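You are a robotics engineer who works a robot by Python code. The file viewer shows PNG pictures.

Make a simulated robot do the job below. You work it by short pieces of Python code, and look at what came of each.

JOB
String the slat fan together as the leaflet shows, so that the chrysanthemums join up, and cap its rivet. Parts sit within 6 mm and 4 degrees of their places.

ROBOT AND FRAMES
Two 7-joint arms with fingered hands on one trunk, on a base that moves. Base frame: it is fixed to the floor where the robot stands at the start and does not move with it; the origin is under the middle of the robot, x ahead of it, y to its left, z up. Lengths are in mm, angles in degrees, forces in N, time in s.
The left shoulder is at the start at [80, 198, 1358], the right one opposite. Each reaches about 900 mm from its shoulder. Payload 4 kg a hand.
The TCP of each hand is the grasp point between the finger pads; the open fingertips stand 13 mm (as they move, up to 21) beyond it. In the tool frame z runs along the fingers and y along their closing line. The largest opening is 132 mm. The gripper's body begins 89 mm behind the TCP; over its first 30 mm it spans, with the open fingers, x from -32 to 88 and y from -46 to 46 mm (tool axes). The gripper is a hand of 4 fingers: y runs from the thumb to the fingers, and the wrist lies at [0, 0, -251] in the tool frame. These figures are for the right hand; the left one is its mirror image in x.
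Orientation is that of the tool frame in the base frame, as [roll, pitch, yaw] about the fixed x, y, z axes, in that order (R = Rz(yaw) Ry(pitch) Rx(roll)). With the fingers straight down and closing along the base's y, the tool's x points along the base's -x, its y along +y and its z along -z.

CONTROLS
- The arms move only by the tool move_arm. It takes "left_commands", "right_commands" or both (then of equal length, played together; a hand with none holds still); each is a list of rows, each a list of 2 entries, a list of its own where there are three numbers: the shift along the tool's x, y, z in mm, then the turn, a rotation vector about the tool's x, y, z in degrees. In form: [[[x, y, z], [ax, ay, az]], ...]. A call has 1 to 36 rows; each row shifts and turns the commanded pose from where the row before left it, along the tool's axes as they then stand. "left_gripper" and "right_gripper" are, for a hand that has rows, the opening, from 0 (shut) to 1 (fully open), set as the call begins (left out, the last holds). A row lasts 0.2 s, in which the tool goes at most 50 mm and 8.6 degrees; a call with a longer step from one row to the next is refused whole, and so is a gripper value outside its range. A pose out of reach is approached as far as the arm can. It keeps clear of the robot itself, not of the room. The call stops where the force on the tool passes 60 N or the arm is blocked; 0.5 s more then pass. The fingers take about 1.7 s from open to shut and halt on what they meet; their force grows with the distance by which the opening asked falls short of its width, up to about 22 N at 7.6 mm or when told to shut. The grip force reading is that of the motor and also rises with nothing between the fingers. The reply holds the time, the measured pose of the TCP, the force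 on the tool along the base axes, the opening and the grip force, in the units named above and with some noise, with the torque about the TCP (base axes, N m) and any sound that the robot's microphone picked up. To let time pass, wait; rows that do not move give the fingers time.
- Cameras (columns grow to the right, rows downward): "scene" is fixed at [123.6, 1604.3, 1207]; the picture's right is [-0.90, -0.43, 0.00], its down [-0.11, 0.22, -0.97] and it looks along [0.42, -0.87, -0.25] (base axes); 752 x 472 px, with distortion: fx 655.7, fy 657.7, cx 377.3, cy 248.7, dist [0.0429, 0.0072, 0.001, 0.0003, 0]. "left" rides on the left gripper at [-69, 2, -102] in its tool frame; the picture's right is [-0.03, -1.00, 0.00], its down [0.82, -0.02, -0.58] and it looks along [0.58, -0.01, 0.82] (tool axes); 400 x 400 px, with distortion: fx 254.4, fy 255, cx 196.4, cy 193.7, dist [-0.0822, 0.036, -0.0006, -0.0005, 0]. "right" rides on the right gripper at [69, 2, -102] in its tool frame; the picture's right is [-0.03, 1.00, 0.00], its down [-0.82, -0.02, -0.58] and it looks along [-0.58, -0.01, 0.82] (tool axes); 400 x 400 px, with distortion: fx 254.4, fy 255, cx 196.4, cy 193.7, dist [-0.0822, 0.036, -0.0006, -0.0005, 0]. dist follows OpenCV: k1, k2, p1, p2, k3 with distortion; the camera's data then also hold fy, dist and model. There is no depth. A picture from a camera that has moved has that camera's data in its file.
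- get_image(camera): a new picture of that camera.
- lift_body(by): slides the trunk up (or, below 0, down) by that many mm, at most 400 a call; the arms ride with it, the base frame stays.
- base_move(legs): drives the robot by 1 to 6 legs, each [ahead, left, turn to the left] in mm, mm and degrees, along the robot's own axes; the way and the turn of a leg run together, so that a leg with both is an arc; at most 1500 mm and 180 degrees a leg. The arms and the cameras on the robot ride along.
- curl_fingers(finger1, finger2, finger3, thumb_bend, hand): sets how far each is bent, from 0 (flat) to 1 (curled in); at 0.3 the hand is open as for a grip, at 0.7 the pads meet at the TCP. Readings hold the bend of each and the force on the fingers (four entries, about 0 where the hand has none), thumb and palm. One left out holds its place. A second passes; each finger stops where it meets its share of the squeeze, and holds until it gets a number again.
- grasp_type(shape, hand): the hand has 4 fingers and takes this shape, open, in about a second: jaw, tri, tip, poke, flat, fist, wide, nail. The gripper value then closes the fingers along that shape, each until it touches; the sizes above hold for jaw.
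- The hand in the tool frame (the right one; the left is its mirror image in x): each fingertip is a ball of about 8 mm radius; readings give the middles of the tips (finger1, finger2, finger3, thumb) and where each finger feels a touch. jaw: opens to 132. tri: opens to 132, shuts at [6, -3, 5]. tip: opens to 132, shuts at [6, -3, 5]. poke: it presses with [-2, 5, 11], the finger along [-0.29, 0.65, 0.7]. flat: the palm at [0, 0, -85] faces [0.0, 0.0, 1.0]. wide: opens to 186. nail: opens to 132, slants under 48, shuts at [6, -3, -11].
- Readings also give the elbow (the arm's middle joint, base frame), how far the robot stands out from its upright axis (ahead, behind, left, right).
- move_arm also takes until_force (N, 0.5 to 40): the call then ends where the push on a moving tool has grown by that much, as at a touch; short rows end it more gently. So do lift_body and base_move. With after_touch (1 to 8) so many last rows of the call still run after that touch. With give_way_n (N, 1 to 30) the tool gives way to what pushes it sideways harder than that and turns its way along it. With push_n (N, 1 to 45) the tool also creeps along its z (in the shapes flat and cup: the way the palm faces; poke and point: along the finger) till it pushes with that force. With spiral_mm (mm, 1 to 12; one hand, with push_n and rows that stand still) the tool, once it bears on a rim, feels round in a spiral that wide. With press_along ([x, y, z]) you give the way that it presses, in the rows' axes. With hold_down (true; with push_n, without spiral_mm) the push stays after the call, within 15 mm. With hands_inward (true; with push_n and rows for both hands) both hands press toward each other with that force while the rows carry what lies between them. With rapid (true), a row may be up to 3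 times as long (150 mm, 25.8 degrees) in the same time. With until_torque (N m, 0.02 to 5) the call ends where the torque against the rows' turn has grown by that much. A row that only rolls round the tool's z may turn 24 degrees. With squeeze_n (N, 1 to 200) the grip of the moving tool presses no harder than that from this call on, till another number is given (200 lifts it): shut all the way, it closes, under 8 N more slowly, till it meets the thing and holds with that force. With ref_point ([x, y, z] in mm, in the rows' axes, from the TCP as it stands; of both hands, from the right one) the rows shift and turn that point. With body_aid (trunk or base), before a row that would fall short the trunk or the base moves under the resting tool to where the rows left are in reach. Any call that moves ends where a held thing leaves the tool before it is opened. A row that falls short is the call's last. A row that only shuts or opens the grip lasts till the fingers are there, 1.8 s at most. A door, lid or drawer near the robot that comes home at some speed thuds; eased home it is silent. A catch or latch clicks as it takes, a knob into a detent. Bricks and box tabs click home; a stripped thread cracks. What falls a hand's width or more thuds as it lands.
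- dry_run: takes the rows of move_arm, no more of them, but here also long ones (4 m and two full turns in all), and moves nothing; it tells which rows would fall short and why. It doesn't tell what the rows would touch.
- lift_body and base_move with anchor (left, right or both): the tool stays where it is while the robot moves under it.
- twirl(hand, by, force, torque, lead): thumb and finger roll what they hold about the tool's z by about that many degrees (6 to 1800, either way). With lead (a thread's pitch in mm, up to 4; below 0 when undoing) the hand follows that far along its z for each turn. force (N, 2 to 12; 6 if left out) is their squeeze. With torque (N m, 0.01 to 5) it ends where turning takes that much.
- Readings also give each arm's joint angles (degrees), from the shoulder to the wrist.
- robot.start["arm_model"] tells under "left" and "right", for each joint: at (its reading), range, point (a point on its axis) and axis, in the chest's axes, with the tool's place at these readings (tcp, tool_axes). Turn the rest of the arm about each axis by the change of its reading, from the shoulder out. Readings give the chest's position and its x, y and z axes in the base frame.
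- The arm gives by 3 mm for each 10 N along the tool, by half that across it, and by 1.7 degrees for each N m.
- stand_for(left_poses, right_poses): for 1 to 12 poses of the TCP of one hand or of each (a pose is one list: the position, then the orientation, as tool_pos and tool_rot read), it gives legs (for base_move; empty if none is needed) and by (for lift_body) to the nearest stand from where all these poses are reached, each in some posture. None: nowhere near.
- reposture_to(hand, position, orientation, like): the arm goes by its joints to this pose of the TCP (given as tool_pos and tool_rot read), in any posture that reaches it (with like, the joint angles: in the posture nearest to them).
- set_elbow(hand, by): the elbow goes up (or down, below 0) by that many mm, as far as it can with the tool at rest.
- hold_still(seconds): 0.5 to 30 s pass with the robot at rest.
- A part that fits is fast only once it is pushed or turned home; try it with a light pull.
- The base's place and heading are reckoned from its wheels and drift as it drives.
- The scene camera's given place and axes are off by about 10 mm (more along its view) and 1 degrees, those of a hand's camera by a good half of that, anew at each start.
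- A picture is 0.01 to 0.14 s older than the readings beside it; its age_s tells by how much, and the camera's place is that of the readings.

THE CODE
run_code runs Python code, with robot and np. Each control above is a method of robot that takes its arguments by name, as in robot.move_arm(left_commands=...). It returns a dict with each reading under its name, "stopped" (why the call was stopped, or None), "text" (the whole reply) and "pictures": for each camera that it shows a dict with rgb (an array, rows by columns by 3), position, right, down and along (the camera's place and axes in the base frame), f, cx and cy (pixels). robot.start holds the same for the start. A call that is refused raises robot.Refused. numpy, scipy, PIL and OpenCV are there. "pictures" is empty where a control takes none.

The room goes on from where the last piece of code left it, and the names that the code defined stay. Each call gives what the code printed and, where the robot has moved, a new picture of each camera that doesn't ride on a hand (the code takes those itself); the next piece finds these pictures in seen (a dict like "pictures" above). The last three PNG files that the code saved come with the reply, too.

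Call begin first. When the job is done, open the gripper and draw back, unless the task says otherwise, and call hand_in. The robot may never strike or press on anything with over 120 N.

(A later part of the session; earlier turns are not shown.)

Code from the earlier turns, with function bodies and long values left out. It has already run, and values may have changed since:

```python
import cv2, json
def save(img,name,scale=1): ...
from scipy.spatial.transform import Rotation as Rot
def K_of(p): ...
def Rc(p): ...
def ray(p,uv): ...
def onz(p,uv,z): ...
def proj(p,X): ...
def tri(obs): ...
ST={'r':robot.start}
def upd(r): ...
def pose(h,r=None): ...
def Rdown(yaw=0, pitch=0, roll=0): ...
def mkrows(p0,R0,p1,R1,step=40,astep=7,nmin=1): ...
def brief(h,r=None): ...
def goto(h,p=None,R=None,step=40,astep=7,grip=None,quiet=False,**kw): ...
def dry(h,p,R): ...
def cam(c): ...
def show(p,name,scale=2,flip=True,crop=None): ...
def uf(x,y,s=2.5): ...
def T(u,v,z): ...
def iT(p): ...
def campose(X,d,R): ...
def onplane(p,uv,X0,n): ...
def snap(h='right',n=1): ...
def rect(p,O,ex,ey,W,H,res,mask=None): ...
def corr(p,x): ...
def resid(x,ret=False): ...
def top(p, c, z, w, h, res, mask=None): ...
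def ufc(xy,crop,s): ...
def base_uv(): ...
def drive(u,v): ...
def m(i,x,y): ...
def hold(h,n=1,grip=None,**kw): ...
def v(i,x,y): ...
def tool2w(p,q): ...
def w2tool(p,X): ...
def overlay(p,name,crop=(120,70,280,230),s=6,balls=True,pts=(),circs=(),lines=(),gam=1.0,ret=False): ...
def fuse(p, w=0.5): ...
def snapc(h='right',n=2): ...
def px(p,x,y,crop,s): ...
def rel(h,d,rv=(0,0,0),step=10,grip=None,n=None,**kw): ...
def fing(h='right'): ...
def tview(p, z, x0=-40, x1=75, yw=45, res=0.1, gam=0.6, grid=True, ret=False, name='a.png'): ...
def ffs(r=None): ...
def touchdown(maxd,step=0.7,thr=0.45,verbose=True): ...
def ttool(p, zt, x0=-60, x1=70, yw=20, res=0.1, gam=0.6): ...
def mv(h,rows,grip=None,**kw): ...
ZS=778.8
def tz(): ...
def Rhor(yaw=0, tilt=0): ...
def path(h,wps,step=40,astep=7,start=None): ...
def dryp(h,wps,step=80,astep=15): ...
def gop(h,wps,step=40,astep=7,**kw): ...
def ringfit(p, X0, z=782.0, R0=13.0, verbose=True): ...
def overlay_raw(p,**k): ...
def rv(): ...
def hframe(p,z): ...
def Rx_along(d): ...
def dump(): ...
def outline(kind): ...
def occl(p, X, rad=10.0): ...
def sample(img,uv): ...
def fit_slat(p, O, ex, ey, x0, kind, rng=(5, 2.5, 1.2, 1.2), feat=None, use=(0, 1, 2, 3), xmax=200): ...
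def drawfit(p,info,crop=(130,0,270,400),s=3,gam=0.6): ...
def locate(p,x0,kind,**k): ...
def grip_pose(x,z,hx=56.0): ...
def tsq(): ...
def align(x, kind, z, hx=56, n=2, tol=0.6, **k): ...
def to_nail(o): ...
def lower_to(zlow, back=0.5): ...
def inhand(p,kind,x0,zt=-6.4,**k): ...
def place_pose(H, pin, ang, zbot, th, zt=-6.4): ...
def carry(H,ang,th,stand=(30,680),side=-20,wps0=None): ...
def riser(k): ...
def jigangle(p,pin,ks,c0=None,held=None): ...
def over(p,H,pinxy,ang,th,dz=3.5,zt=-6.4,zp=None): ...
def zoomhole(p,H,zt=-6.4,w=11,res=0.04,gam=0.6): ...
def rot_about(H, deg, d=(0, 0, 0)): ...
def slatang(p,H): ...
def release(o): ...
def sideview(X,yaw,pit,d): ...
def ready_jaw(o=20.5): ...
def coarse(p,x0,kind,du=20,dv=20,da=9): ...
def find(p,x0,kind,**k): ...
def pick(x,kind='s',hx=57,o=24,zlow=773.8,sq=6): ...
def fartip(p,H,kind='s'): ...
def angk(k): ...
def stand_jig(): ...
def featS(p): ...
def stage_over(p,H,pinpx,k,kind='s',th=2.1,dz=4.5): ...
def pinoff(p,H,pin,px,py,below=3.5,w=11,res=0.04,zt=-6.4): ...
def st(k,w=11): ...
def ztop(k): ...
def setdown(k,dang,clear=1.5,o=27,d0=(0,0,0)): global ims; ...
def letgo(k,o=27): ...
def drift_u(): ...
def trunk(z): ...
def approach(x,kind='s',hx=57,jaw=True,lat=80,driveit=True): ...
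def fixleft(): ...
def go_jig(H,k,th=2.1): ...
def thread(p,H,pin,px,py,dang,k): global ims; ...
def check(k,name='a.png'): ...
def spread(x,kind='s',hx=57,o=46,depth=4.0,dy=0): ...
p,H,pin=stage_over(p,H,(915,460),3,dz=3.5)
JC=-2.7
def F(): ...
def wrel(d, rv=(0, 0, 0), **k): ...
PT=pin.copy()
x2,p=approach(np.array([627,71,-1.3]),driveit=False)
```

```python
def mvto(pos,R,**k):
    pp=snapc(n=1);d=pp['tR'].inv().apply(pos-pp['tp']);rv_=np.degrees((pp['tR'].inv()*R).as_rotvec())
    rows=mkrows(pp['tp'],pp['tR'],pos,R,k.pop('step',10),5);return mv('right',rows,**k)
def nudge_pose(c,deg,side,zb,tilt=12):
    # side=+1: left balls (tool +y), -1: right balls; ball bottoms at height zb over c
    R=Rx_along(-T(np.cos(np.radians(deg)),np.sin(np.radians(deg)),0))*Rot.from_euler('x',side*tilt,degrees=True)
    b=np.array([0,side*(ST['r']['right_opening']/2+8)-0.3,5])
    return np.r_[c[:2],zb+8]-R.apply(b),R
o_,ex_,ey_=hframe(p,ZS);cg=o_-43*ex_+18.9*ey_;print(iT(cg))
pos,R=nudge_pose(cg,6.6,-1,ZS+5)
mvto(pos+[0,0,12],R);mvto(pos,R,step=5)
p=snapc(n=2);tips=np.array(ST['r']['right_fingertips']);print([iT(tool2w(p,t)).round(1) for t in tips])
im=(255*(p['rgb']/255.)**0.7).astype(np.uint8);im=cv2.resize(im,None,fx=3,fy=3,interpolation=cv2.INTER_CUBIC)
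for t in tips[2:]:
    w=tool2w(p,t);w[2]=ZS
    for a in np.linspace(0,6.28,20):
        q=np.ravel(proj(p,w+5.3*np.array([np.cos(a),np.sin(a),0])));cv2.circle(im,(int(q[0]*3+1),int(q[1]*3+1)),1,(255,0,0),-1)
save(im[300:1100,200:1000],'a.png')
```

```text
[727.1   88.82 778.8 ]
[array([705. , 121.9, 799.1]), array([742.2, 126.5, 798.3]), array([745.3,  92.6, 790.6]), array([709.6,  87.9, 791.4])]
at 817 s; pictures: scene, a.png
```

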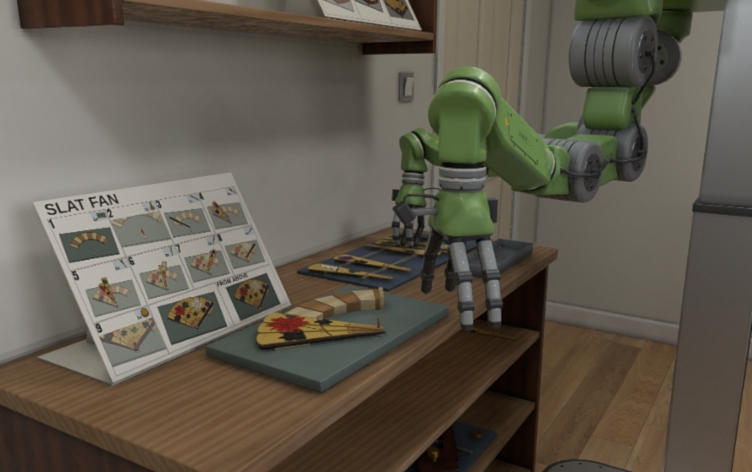

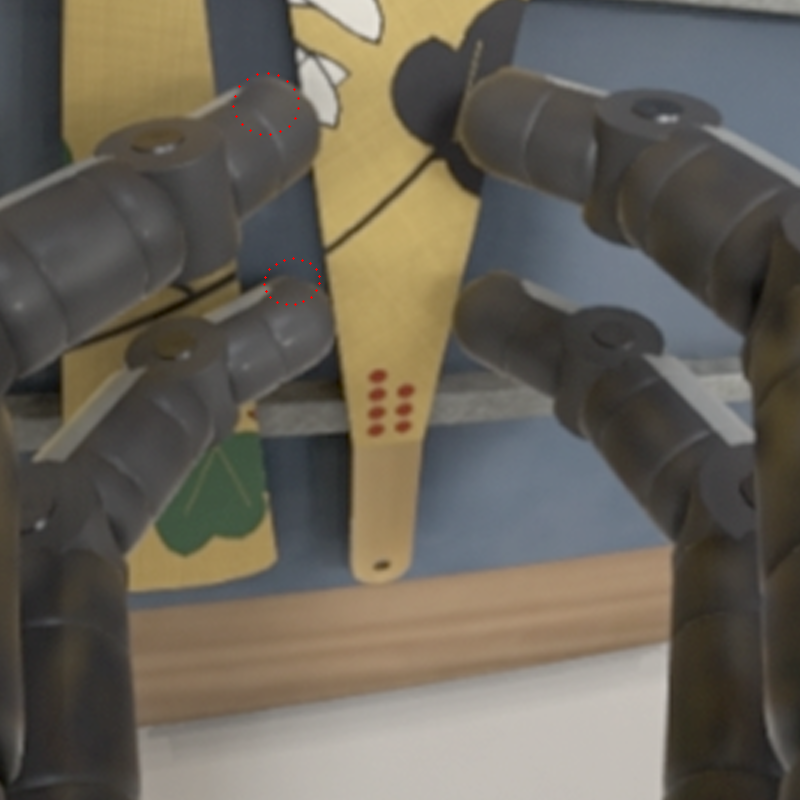

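```python
wrel((0,-0.8,-3),step=2)
for i in range(4):
    wrel((0,0,-0.9));print(ffs(),iT(snapc(n=1)['tp']))
    if ffs().max()>0.6: break
wrel((-1,16,0),rv=(0,0,3),step=2.5);print(F(),ffs())
wrel((0,-2,0));wrel((0,0,22),step=6)
pos,R=grip_pose(x2,815,57);mvto(pos,R,step=15)
p=snapc(n=2);x2,info=locate(p,x2,'s',rng=(3,1.5,1.2))
tview(p,ZS,x0=-170,x1=72,yw=100,res=0.25,gam=0.8,name='c.png')
```

```text
[0.  0.  0.  0.  0.1 0. ] [726.07 105.26 795.29]
[0.  0.  0.  0.1 0.  0. ] [725.8  105.51 794.35]
[0.  0.  0.  0.1 0.  0. ] [726.07 104.52 792.9 ]
[0. 0. 0. 0. 0. 0.] [725.51 105.31 792.28]
[-0.04 -0.01  0.33] [0.  0.  0.1 0.  0.5 0. ]
fit [627.92  69.94  -2.05] n 120 39 rms 0.08 dw [-0.01  0.19  0.23]
at 833 s; pictures: scene, c.png
```

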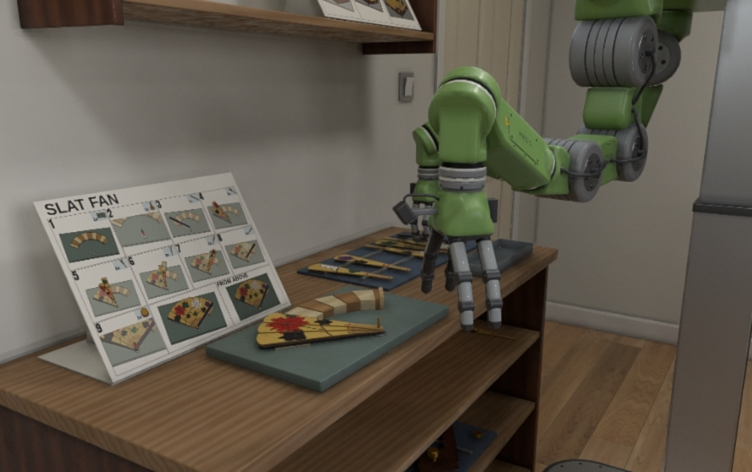

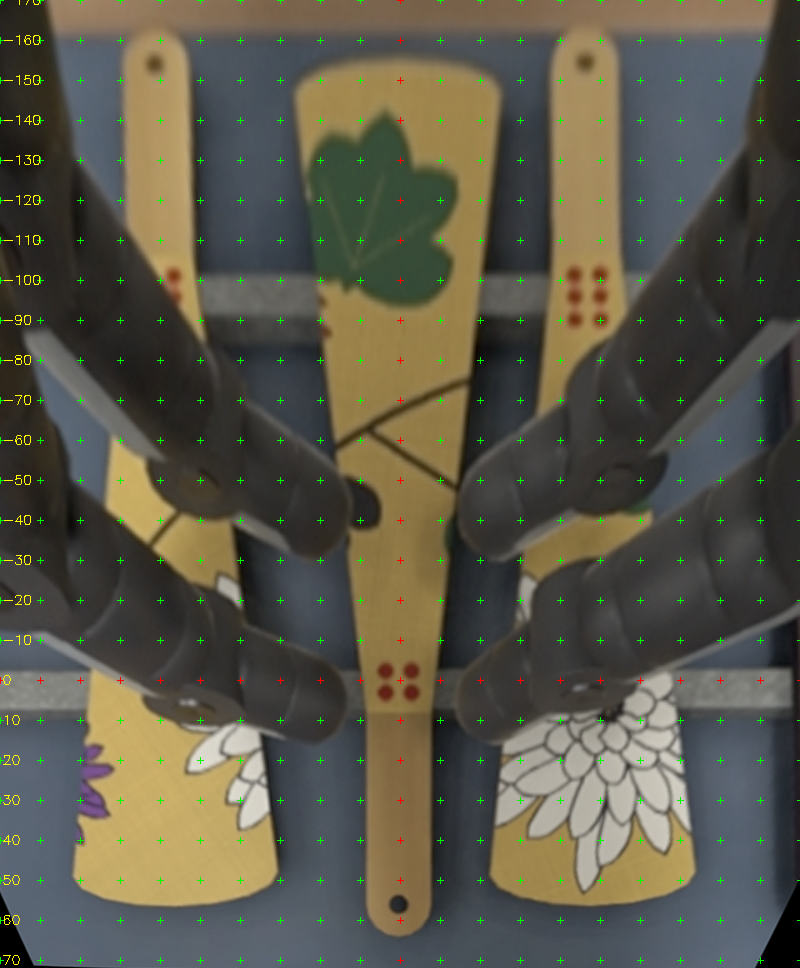

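```python
x,p=spread(x2,dy=0,o=46)
H,p,info=pick(x)
save(drawfit(p,info,crop=(40,0,360,400)),'a.png')
```

```text
fit [627.88  70.01  -2.05] n 120 39 rms 0.07 dw [-0.02  0.18  0.24]
  corr [-0.91  0.92 16.54] [-0.26 -0.21 -0.05]
fit [628.09  70.98  -2.04] n 118 39 rms 0.06 dw [0.   0.18 0.2 ]
  corr [ 0.87 -0.29  1.74] [-0.04  0.19 -0.09]
fit [628.47  70.55  -2.06] n 118 39 rms 0.06 dw [0.01 0.17 0.18]
  corr [ 0.53  0.68 -0.08] [ 0.24 -0.14 -0.09]
  tp [684.64  69.45 787.7 ] ff [0.  0.1 0.  0.  0.  0. ] open 19.8 touch None
  tp [685.99  69.12 788.2 ] ff [0.1 0.1 0.1 0.  0.  0.1] open 45.0 touch None
fit [628.71  70.1   -1.97] n 126 39 rms 0.06 dw [0.04 0.19 0.19]
fit [628.7   70.11  -1.97] n 119 39 rms 0.06 dw [0.04 0.18 0.19]
  corr [ 0.16 -0.48 28.39] [ 0.26 -0.15 -0.09]
fit [627.85  71.4   -2.03] n 124 39 rms 0.06 dw [-0.04  0.16  0.23]
  corr [ 0.15  1.38 -1.44] [-0.16 -0.03 -0.06]
fit [628.02  70.86  -2.04] n 122 39 rms 0.05 dw [0.01 0.15 0.2 ]
  corr [-0.04 -0.45  0.67] [-0.12  0.01 -0.04]
  lowered to 773.8 hit False
  tp [684.41  71.34 770.3 ] ff [0.2 0.  0.1 0.  0.1 0. ] open 23.1 touch None
  z 770.5394303628408
fit [627.49  71.08  -1.92] n 120 39 rms 0.06 dw [-0.03  0.15  0.21]
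  slat in tool [56.97 -1.92 -8.54]
  tp [684.48  71.55 771.3 ] ff [4.5 5.7 5.9 0.  3.5 0.1] open 14.6 touch [[18.1, 7.7, -6.6], [-20.1, 10.9, -6.3], [-19.2, -10.8, -5.5], [18.2, -8.6, -6.4]]
t 857.5
  tp [685.62  70.48 782.1 ] ff [4.4 5.6 6.4 0.1 2.7 0.1] open 13.9 touch [[17.9, 5.9, -5.0], [-19.7, 10.7, -6.4], [-21.1, -10.3, -5.8], [18.3, -9.6, -4.9]]
in hand [ 56.58  -1.66 179.13] n 105 39 rms 0.06 dw [0.02 0.12 0.15]
at 859 s; pictures: scene, c.png, a.png
```

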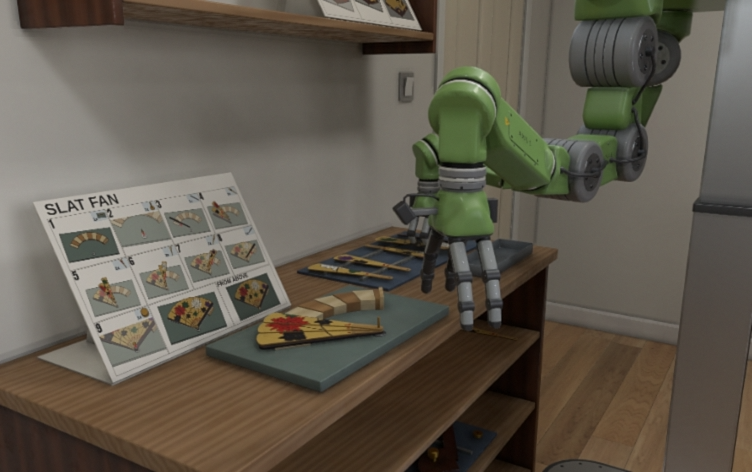

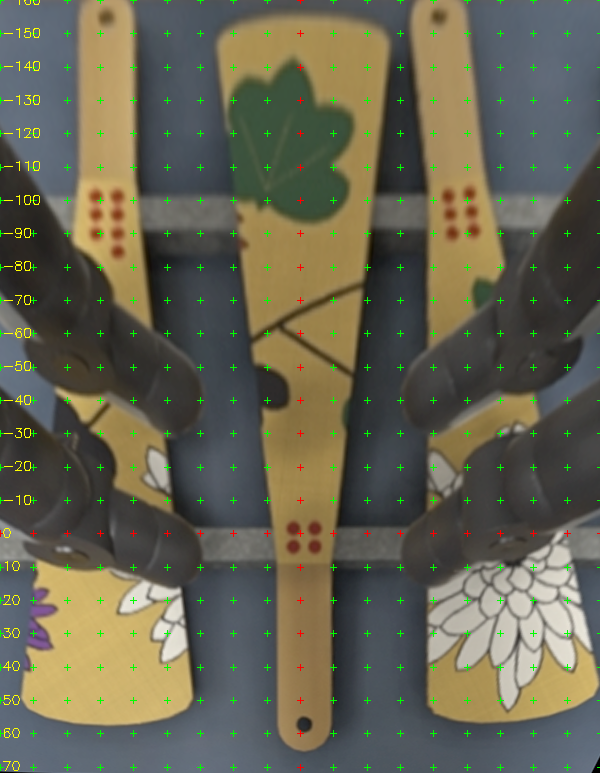

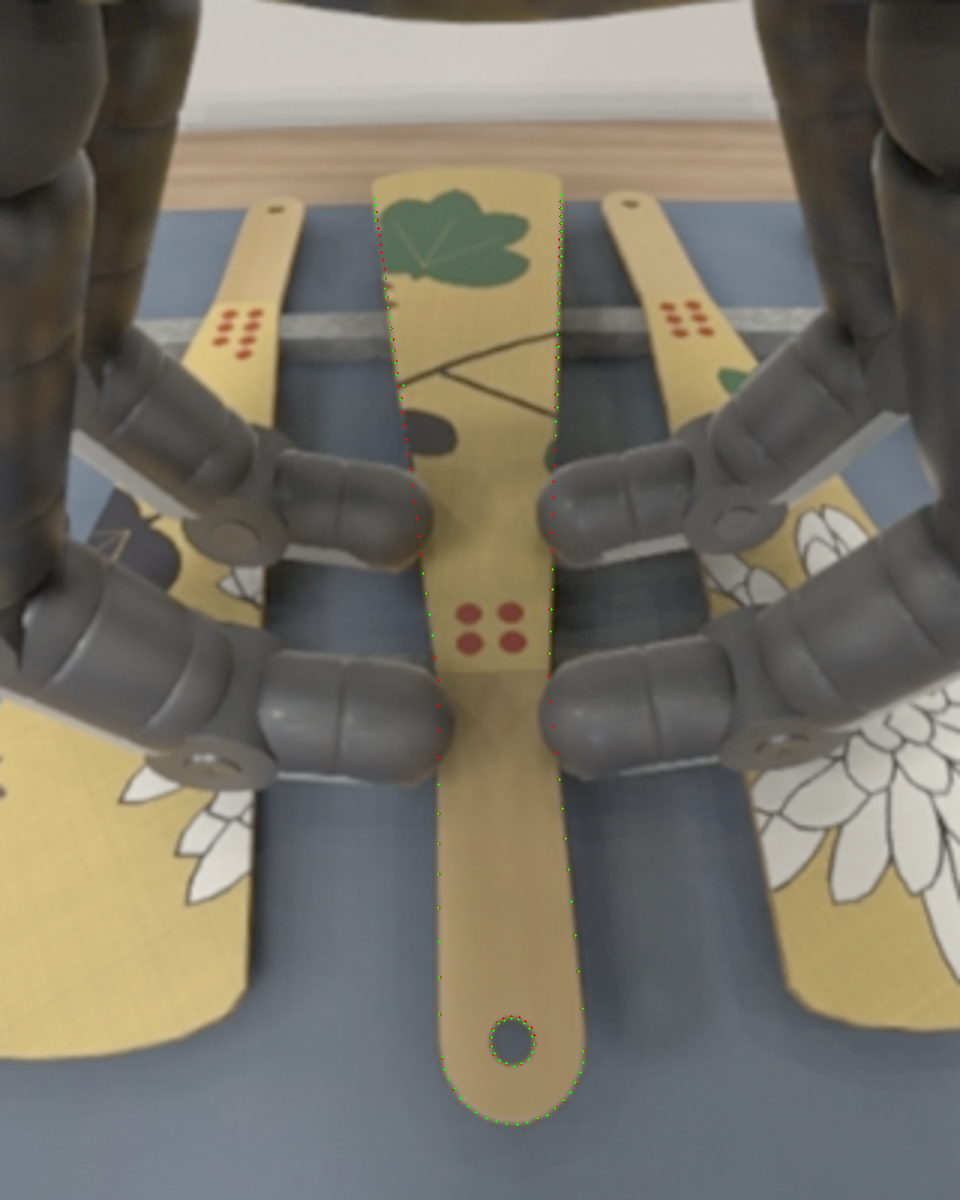

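```python
p=go_jig(H,4)
```

```text
tp [612.89 213.18 846.5 ] ff [4.7 5.4 7.8 0.1 2.6 0. ] open 13.8 touch [[18.9, 6.9, -4.5], [-20.4, 11.2, -5.8], [-20.5, -10.9, -5.2], [18.0, -9.2, -5.0]]
base [ 26.45 665.89   0.2 ] None
  tp [539.66 691.42 820.3 ] ff [4.8 6.6 7.9 0.  1.4 0. ] open 13.5 touch [[17.9, 6.5, -5.5], [-20.4, 11.0, -4.8], [-19.5, -11.1, -5.1], [18.9, -9.7, -4.8]]
t 865.7
at 866 s; pictures: scene, b.png, a.png
```

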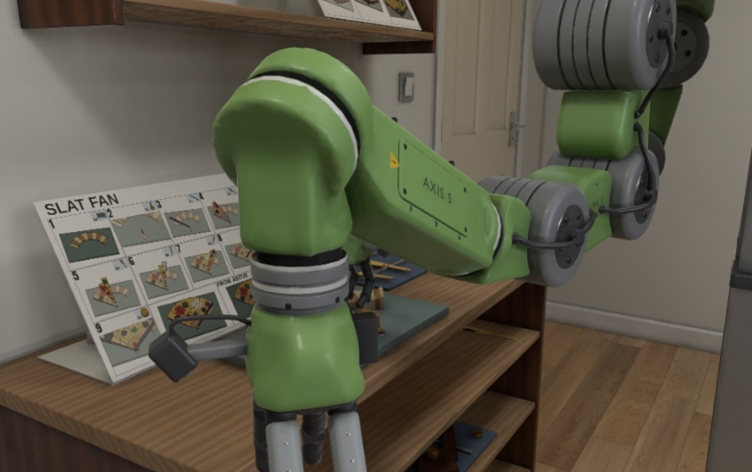

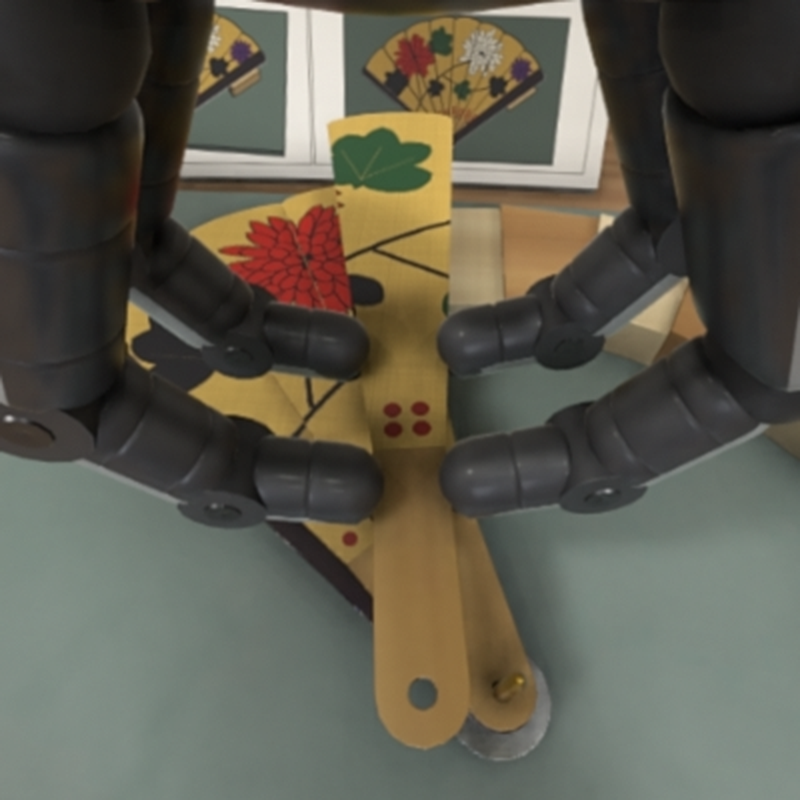

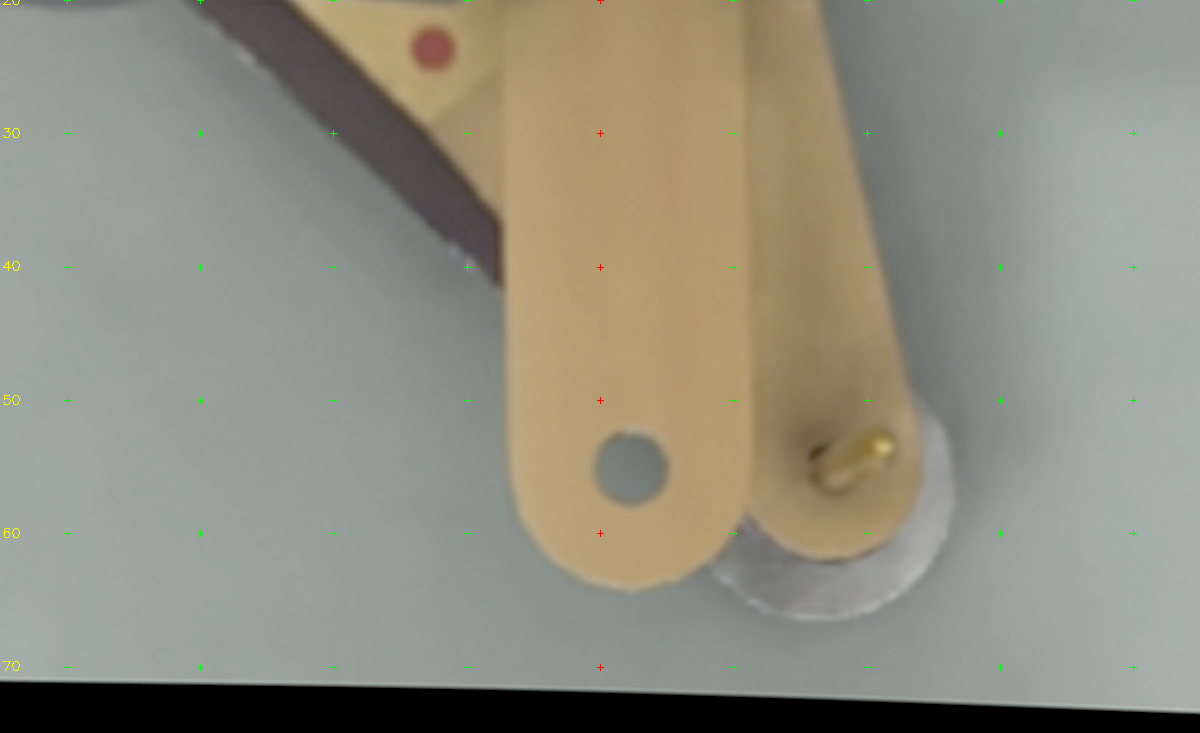

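```python
p,H,pin=stage_over(p,H,(882,444),4,dz=3.5)
```

```text
in hand [ 56.5   -1.88 178.88] n 80 38 rms 0.07 dw [-0.03  0.13  0.13]
move [ -3.21 -19.5    7.73] [-0.1  -0.3   0.24]
  tp [544.19 671.73 812.4 ] ff [4.8 6.6 8.1 0.  1.6 0. ] open 13.4 touch [[18.4, 7.1, -5.6], [-19.9, 10.6, -5.1], [-18.9, -11.0, -5.1], [19.4, -9.3, -5.2]]
slat 3.92 jig [(5, 17, np.float64(-2.9), np.float64(3.7)), (6, 9, np.float64(-3.4), np.float64(6.5))] pin in tool [57.32 -1.9  -0.65] t 867.8
at 868 s; pictures: scene, a.png, b.png
```

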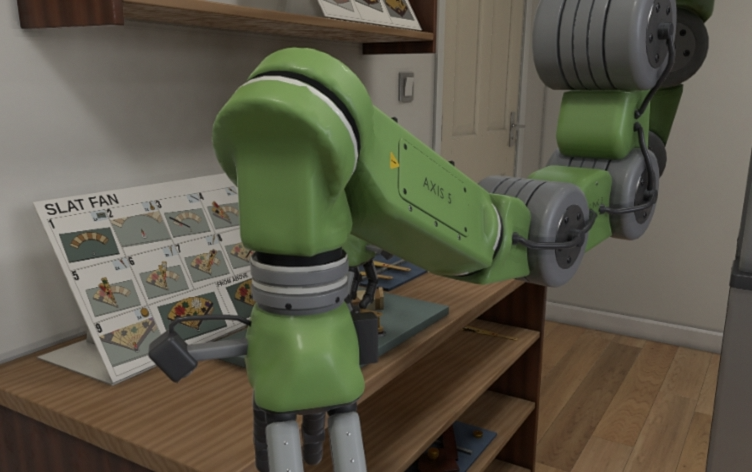

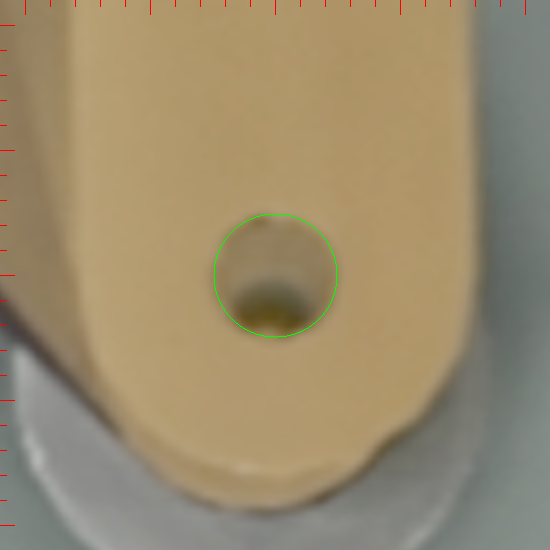

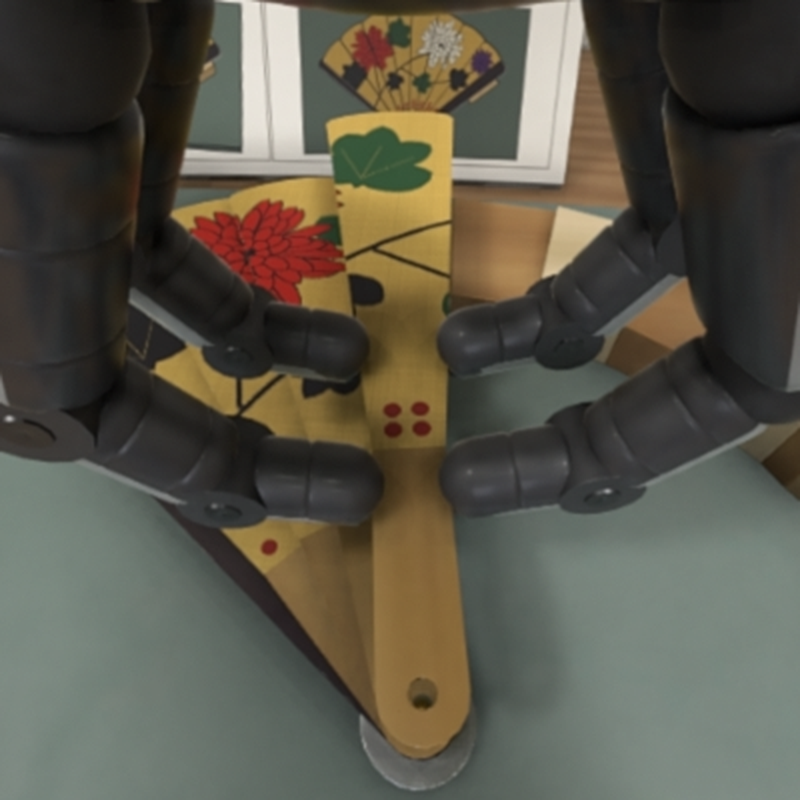

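```python
p=thread(p,H,pin,270,327,0.1,4)
```

```text
pin offset [ 1.27 -0.07]
  tp [543.45 670.43 807.1 ] ff [4.7 6.5 8.9 0.  1.8 0.1] open 13.5 touch [[18.2, 7.1, -5.4], [-20.2, 11.0, -5.2], [-19.3, -10.2, -5.4], [19.2, -9.2, -5.3]]
slat 3.94 jig [(5, 17, -3.2, 3.7), (6, 12, -3.35, 6.4)] pin [56.76 -0.85 -6.51] F [-0.04, -0.19, -0.23] t 869.7
  tp [542.1  670.76 804.6 ] ff [4.8 6.5 8.9 0.  1.8 0. ] open 13.5 touch [[18.0, 6.8, -5.3], [-19.8, 10.8, -4.7], [-19.4, -11.5, -5.5], [18.5, -9.5, -4.6]]
slat 3.91 jig [(5, 17, -3.25, 3.9), (6, 14, -3.55, 5.8)] pin [55.64 -0.73 -9.04] F [0.33, 0.1, 0.14] t 871.2
at 871 s; pictures: scene, a.png, b.png
```

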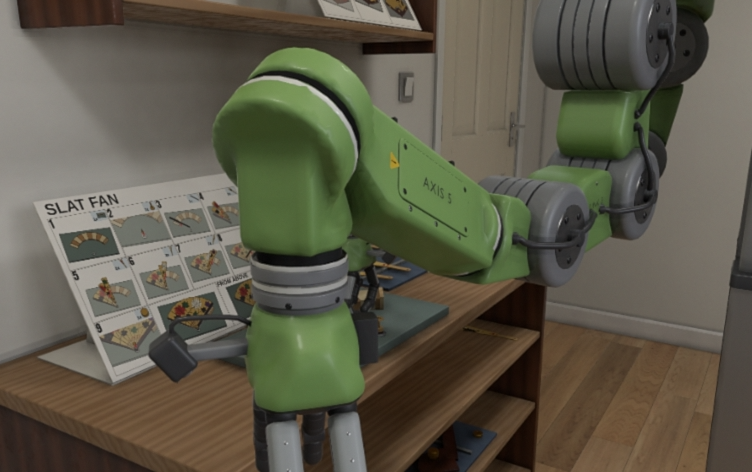

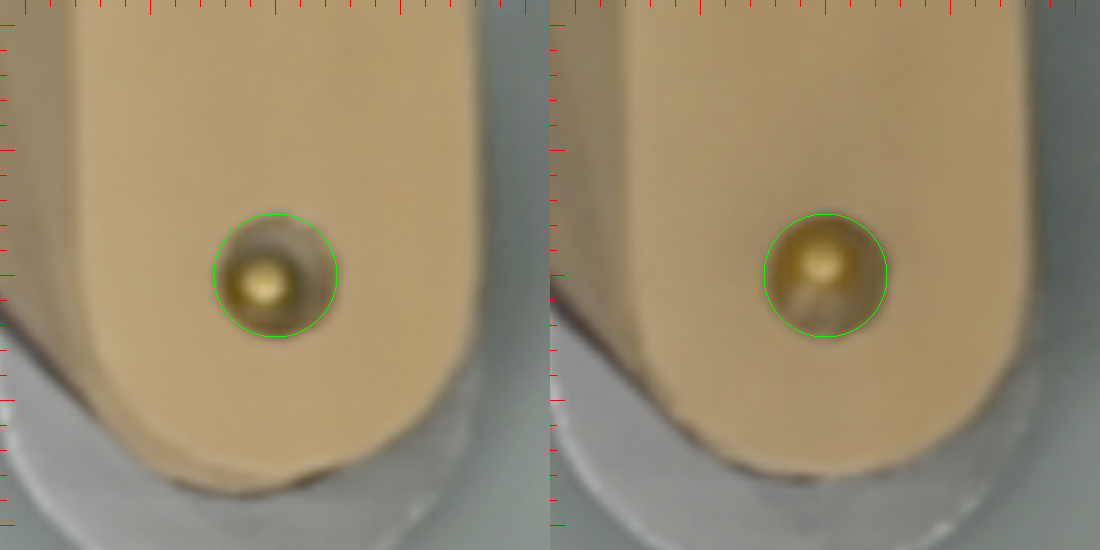

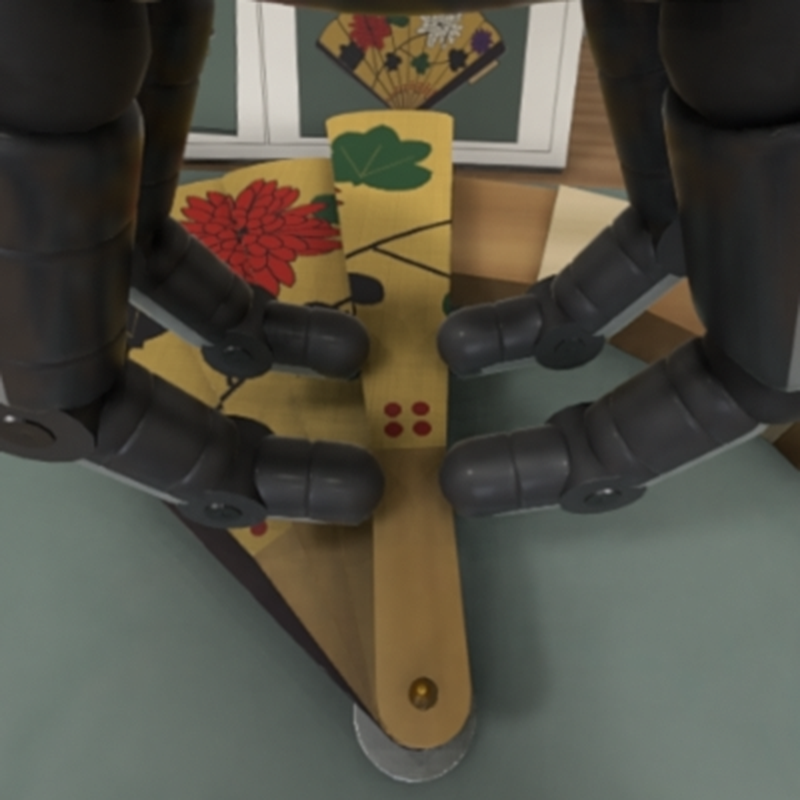

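```python
p=setdown(4,-0.05,d0=(0,0,0));p=letgo(4)
```

```text
tp [542.86 671.06 793.5 ] ff [5.1 6.5 9.3 0.  2.  0.1] open 13.5 touch [[17.9, 7.1, -5.1], [-19.5, 10.7, -4.2], [-19.9, -11.0, -5.7], [18.9, -9.0, -5.2]]
slat 3.81 jig [(5, 17, -2.9, 5.6), (6, 17, -3.35, 6.5)] pin [ 56.29  -1.35 -20.07] F [-0.26, 0.14, -0.02] t 873.8
  tp [543.97 671.1  790.6 ] ff [3.6 5.9 0.4 0.  4.6 0. ] open 9.4 touch [[15.9, 5.5, -4.8], [-20.6, 8.7, -5.3], [-17.6, -9.8, -6.2], [15.5, -9.2, -4.6]]
slat 3.95 jig [(5, 17, -3.35, 2.5), (6, 15, -3.4, 6.4)] pin [ 56.76  -1.02 -23.08] F [0.3, 1.0, 0.23] t 875.4
  tp [543.92 670.69 790.4 ] ff [0.1 0.  0.  0.1 0.  0. ] open 26.2 touch None
  tp [543.92 670.69 790.4 ] ff [0. 0. 0. 0. 0. 0.] open 26.2 touch None
slat 3.92 jig [(5, 17, -3.15, 2.9), (6, 17, -3.35, 6.8)] pin [ 56.71  -0.69 -23.25] F [0.23, 0.42, -0.2] t 878.6
at 882 s; pictures: scene, b.png, a.png
```

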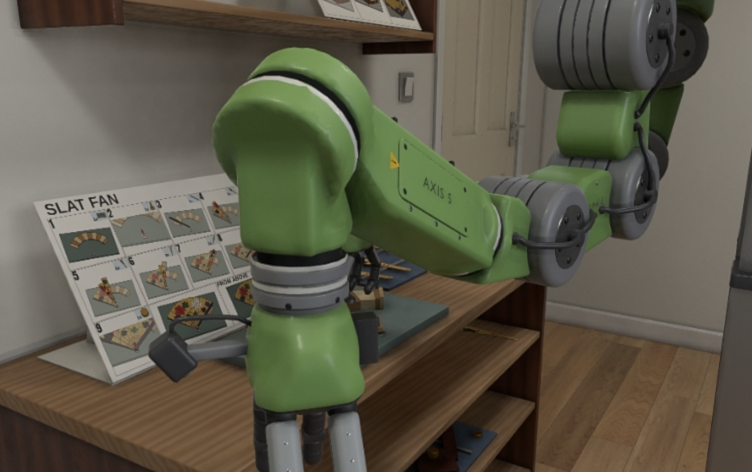

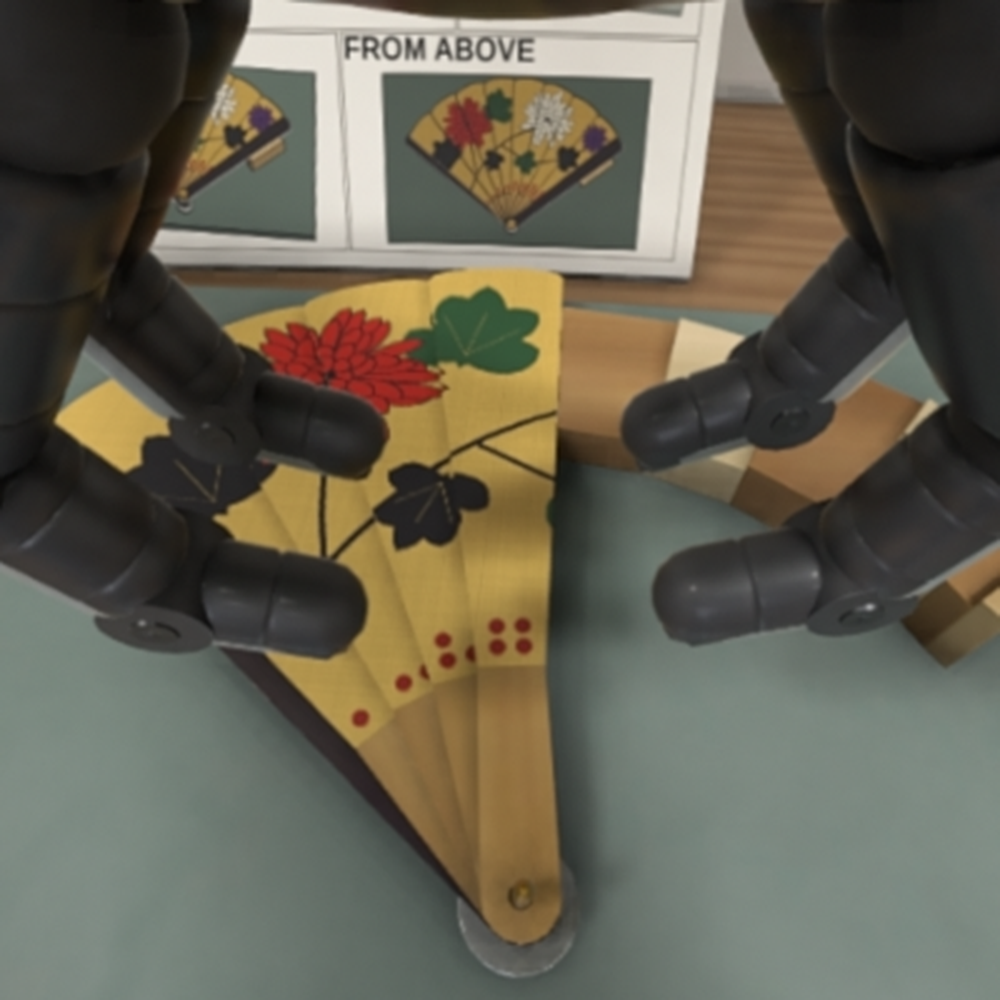

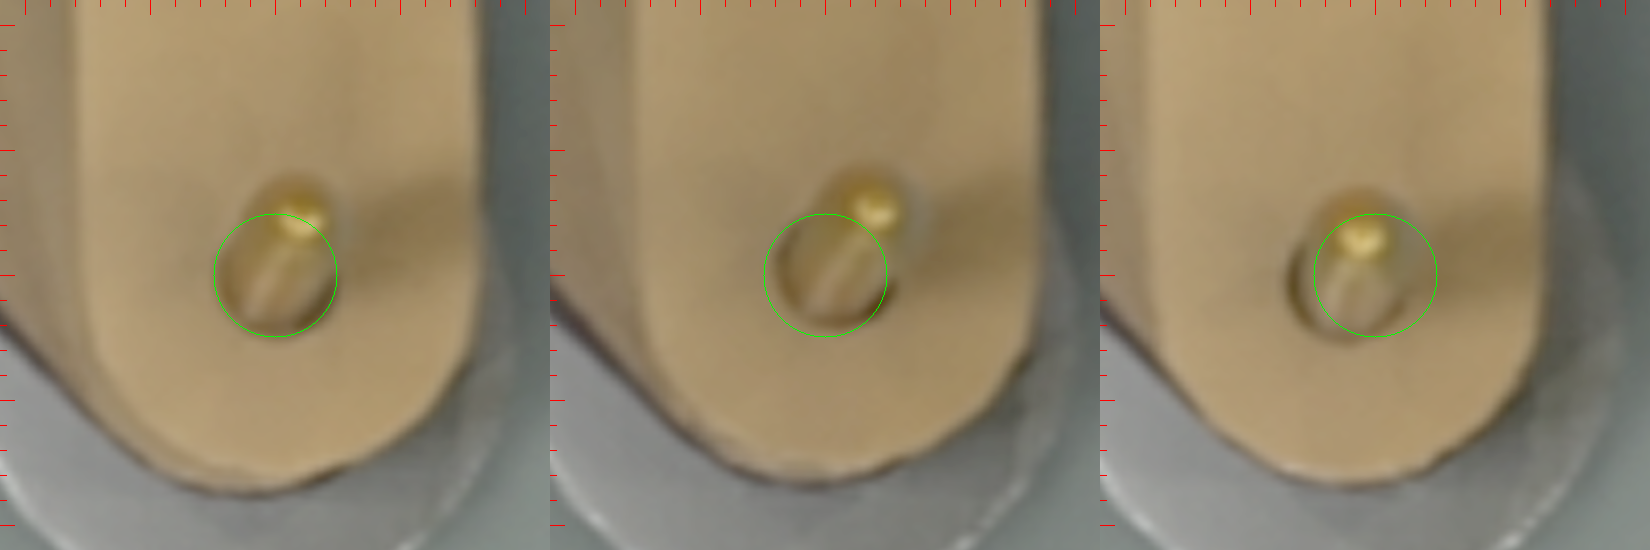

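```python
PT=pin.copy();JC=-3.1
x2,p=approach(np.array([634,358,4.5]),jaw=False);fixleft()
tview(p,ZS,x0=-170,x1=72,yw=120,res=0.25,gam=0.8,name='c.png')
```

```text
base [ 94.87 559.13   0.3 ] None
chest 1259.3 left z 926.3
coarse [638. 351.   3.]
fit [638.99 350.5    3.06] n 129 39 rms 0.05 dw [0.04 0.25 0.19]
[-0.2, 17.9, 34.1, 52.5, 131.8, 131.5, 37.9] [167.0, 542.9, 1259.3]
left z 927.0
at 887 s; pictures: scene, a.png, c.png
```

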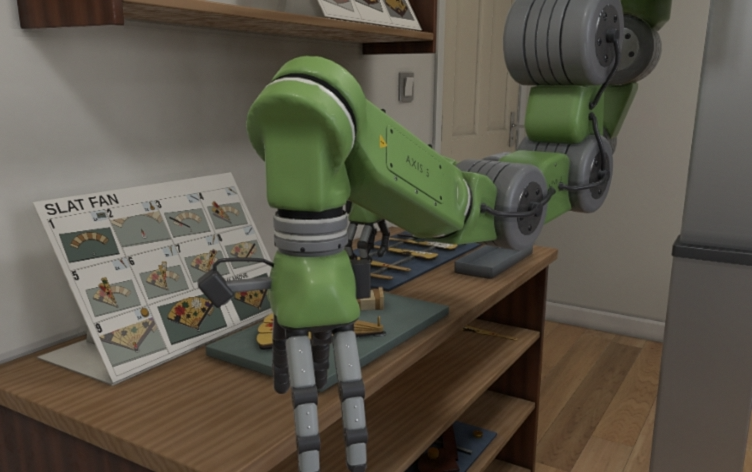

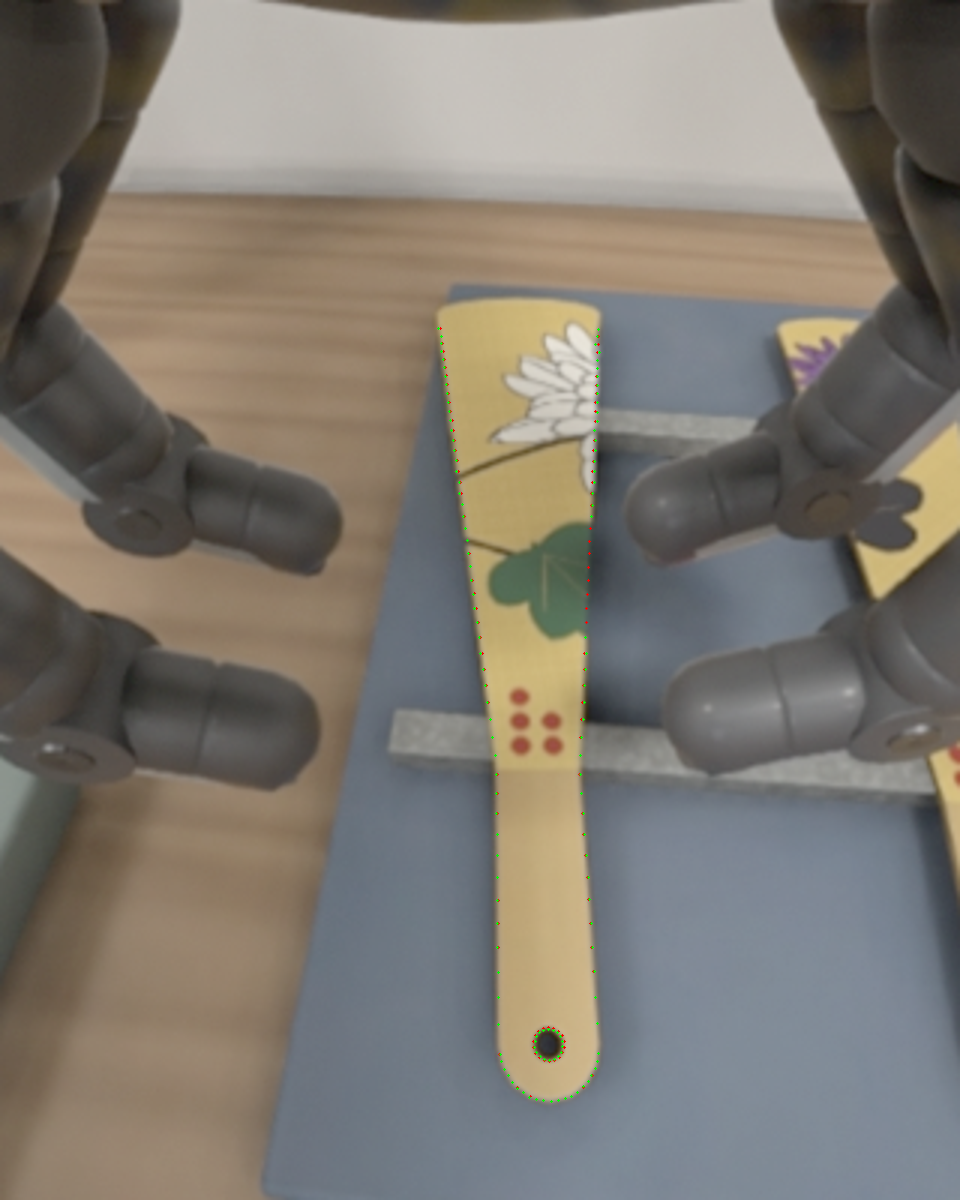

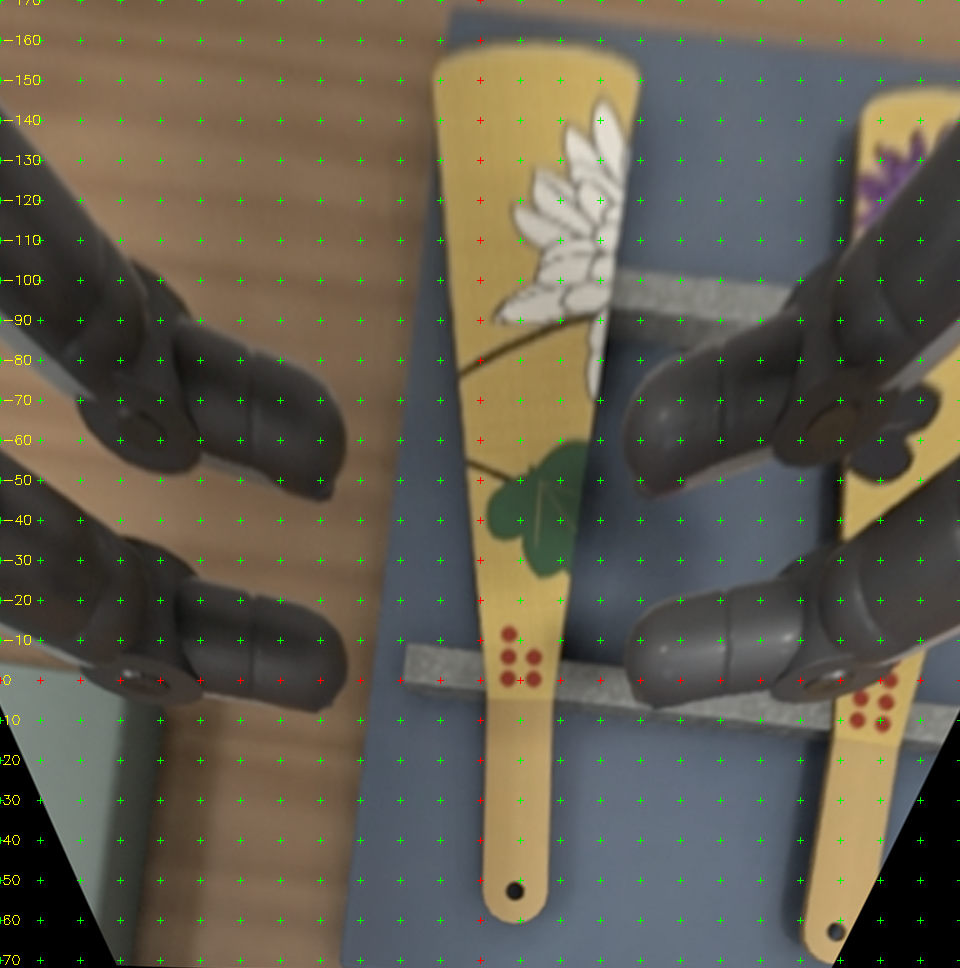

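```python
H,p,info=pick(x2)
save(drawfit(p,info,crop=(40,0,360,400)),'a.png')
```

```text
fit [638.96 350.46   3.07] n 117 39 rms 0.05 dw [0.03 0.24 0.16]
  corr [-4.48 -9.64 29.  ] [-0.29  0.19  1.47]
fit [638.93 351.09   3.  ] n 126 39 rms 0.08 dw [-0.01  0.2   0.16]
  corr [-0.94 -0.01 -0.32] [-0.36 -0.24  0.3 ]
fit [639.35 351.67   3.04] n 126 39 rms 0.06 dw [0.03 0.18 0.13]
  corr [ 0.43 -0.04  1.54] [ 0.28 -0.1  -0.21]
fit [639.19 351.35   3.02] n 125 39 rms 0.06 dw [0.02 0.17 0.15]
  corr [-0.37 -0.19 -0.91] [ 0.25 -0.15 -0.2 ]
  lowered to 773.8 hit False
  tp [697.08 354.6  770.9 ] ff [0.1 0.  0.  0.1 0.  0. ] open 23.3 touch None
  z 771.83341088153
fit [639.1  350.76   3.  ] n 125 39 rms 0.07 dw [-0.03  0.18  0.18]
  slat in tool [57.96 -0.58 -7.21]
  tp [697.5  354.45 771.4 ] ff [4.6 5.6 6.8 0.1 3.3 0.1] open 14.3 touch [[15.8, 6.7, -4.1], [-20.3, 11.0, -4.4], [-19.3, -12.0, -6.0], [17.2, -8.9, -4.4]]
t 904.5
  tp [697.59 354.56 782.3 ] ff [3.  6.9 7.3 0.  2.6 0. ] open 13.9 touch [[15.9, 7.8, -4.0], [-20.5, 10.8, -5.3], [-20.3, -11.1, -4.8], [17.8, -8.3, -3.5]]
in hand [ 57.79  -1.99 179.04] n 107 39 rms 0.05 dw [-0.07  0.15  0.2 ]
at 906 s; pictures: scene, a.png
```

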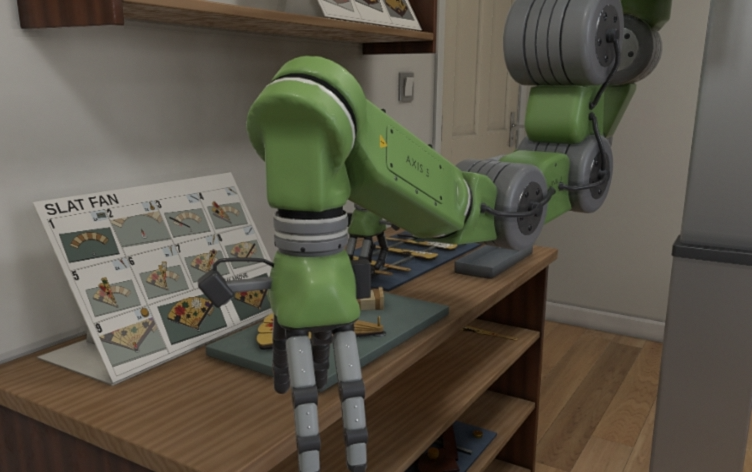

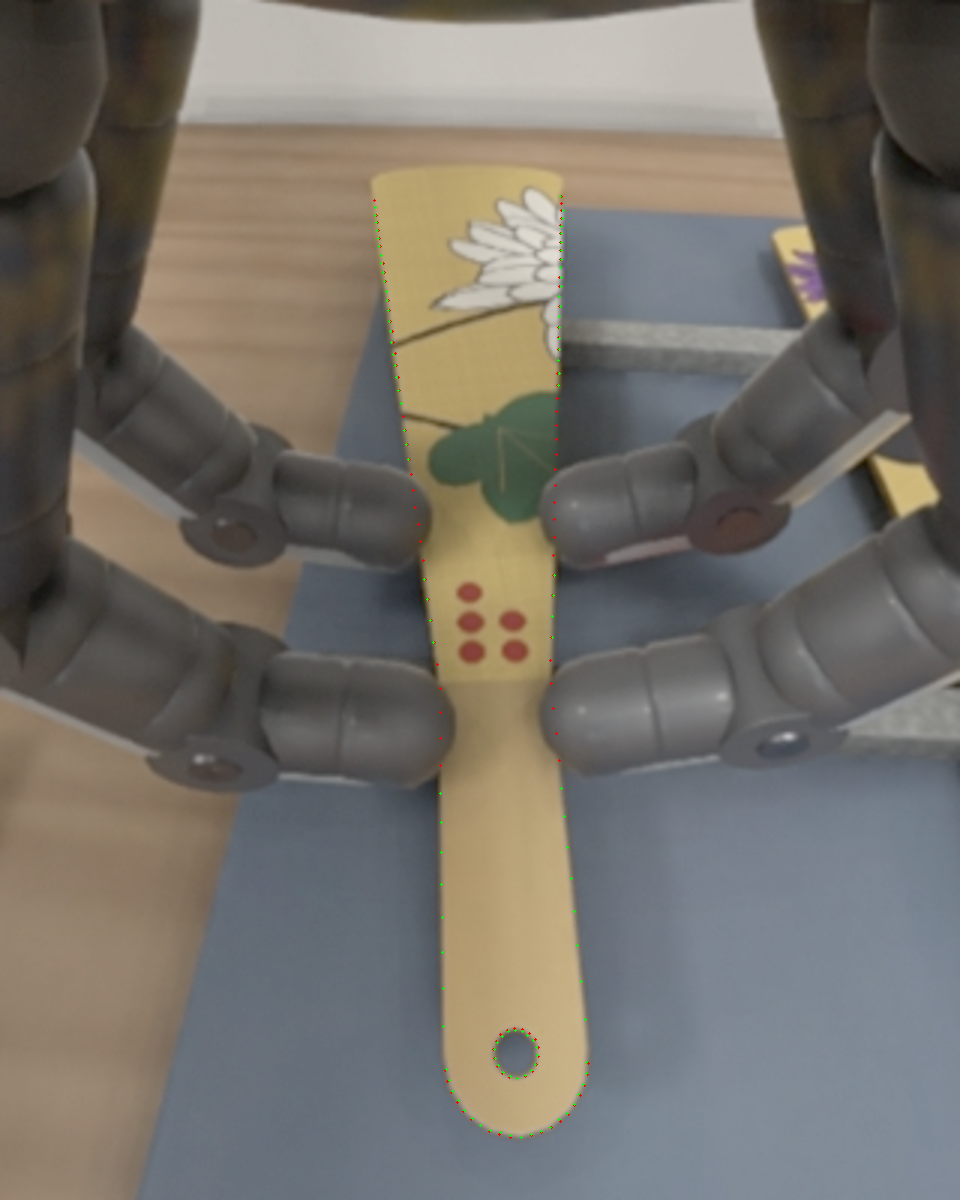

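```python
p=go_jig(H,5)
```

```text
tp [607.12 547.37 846.3 ] ff [2.7 7.2 8.9 0.1 2.6 0. ] open 13.8 touch [[15.4, 7.3, -4.7], [-20.2, 10.6, -5.9], [-20.9, -11.7, -4.8], [13.6, -9.6, -4.7]]
base [ 38.61 667.78  -0.1 ] None
  tp [547.47 677.87 821.2 ] ff [ 2.6  7.7 10.1  0.   2.3  0.1] open 13.8 touch [[13.4, 6.5, -4.3], [-19.7, 10.4, -5.1], [-18.8, -11.4, -5.2], [15.2, -9.0, -4.2]]
t 912.2
at 912 s; pictures: scene, b.png, a.png
```

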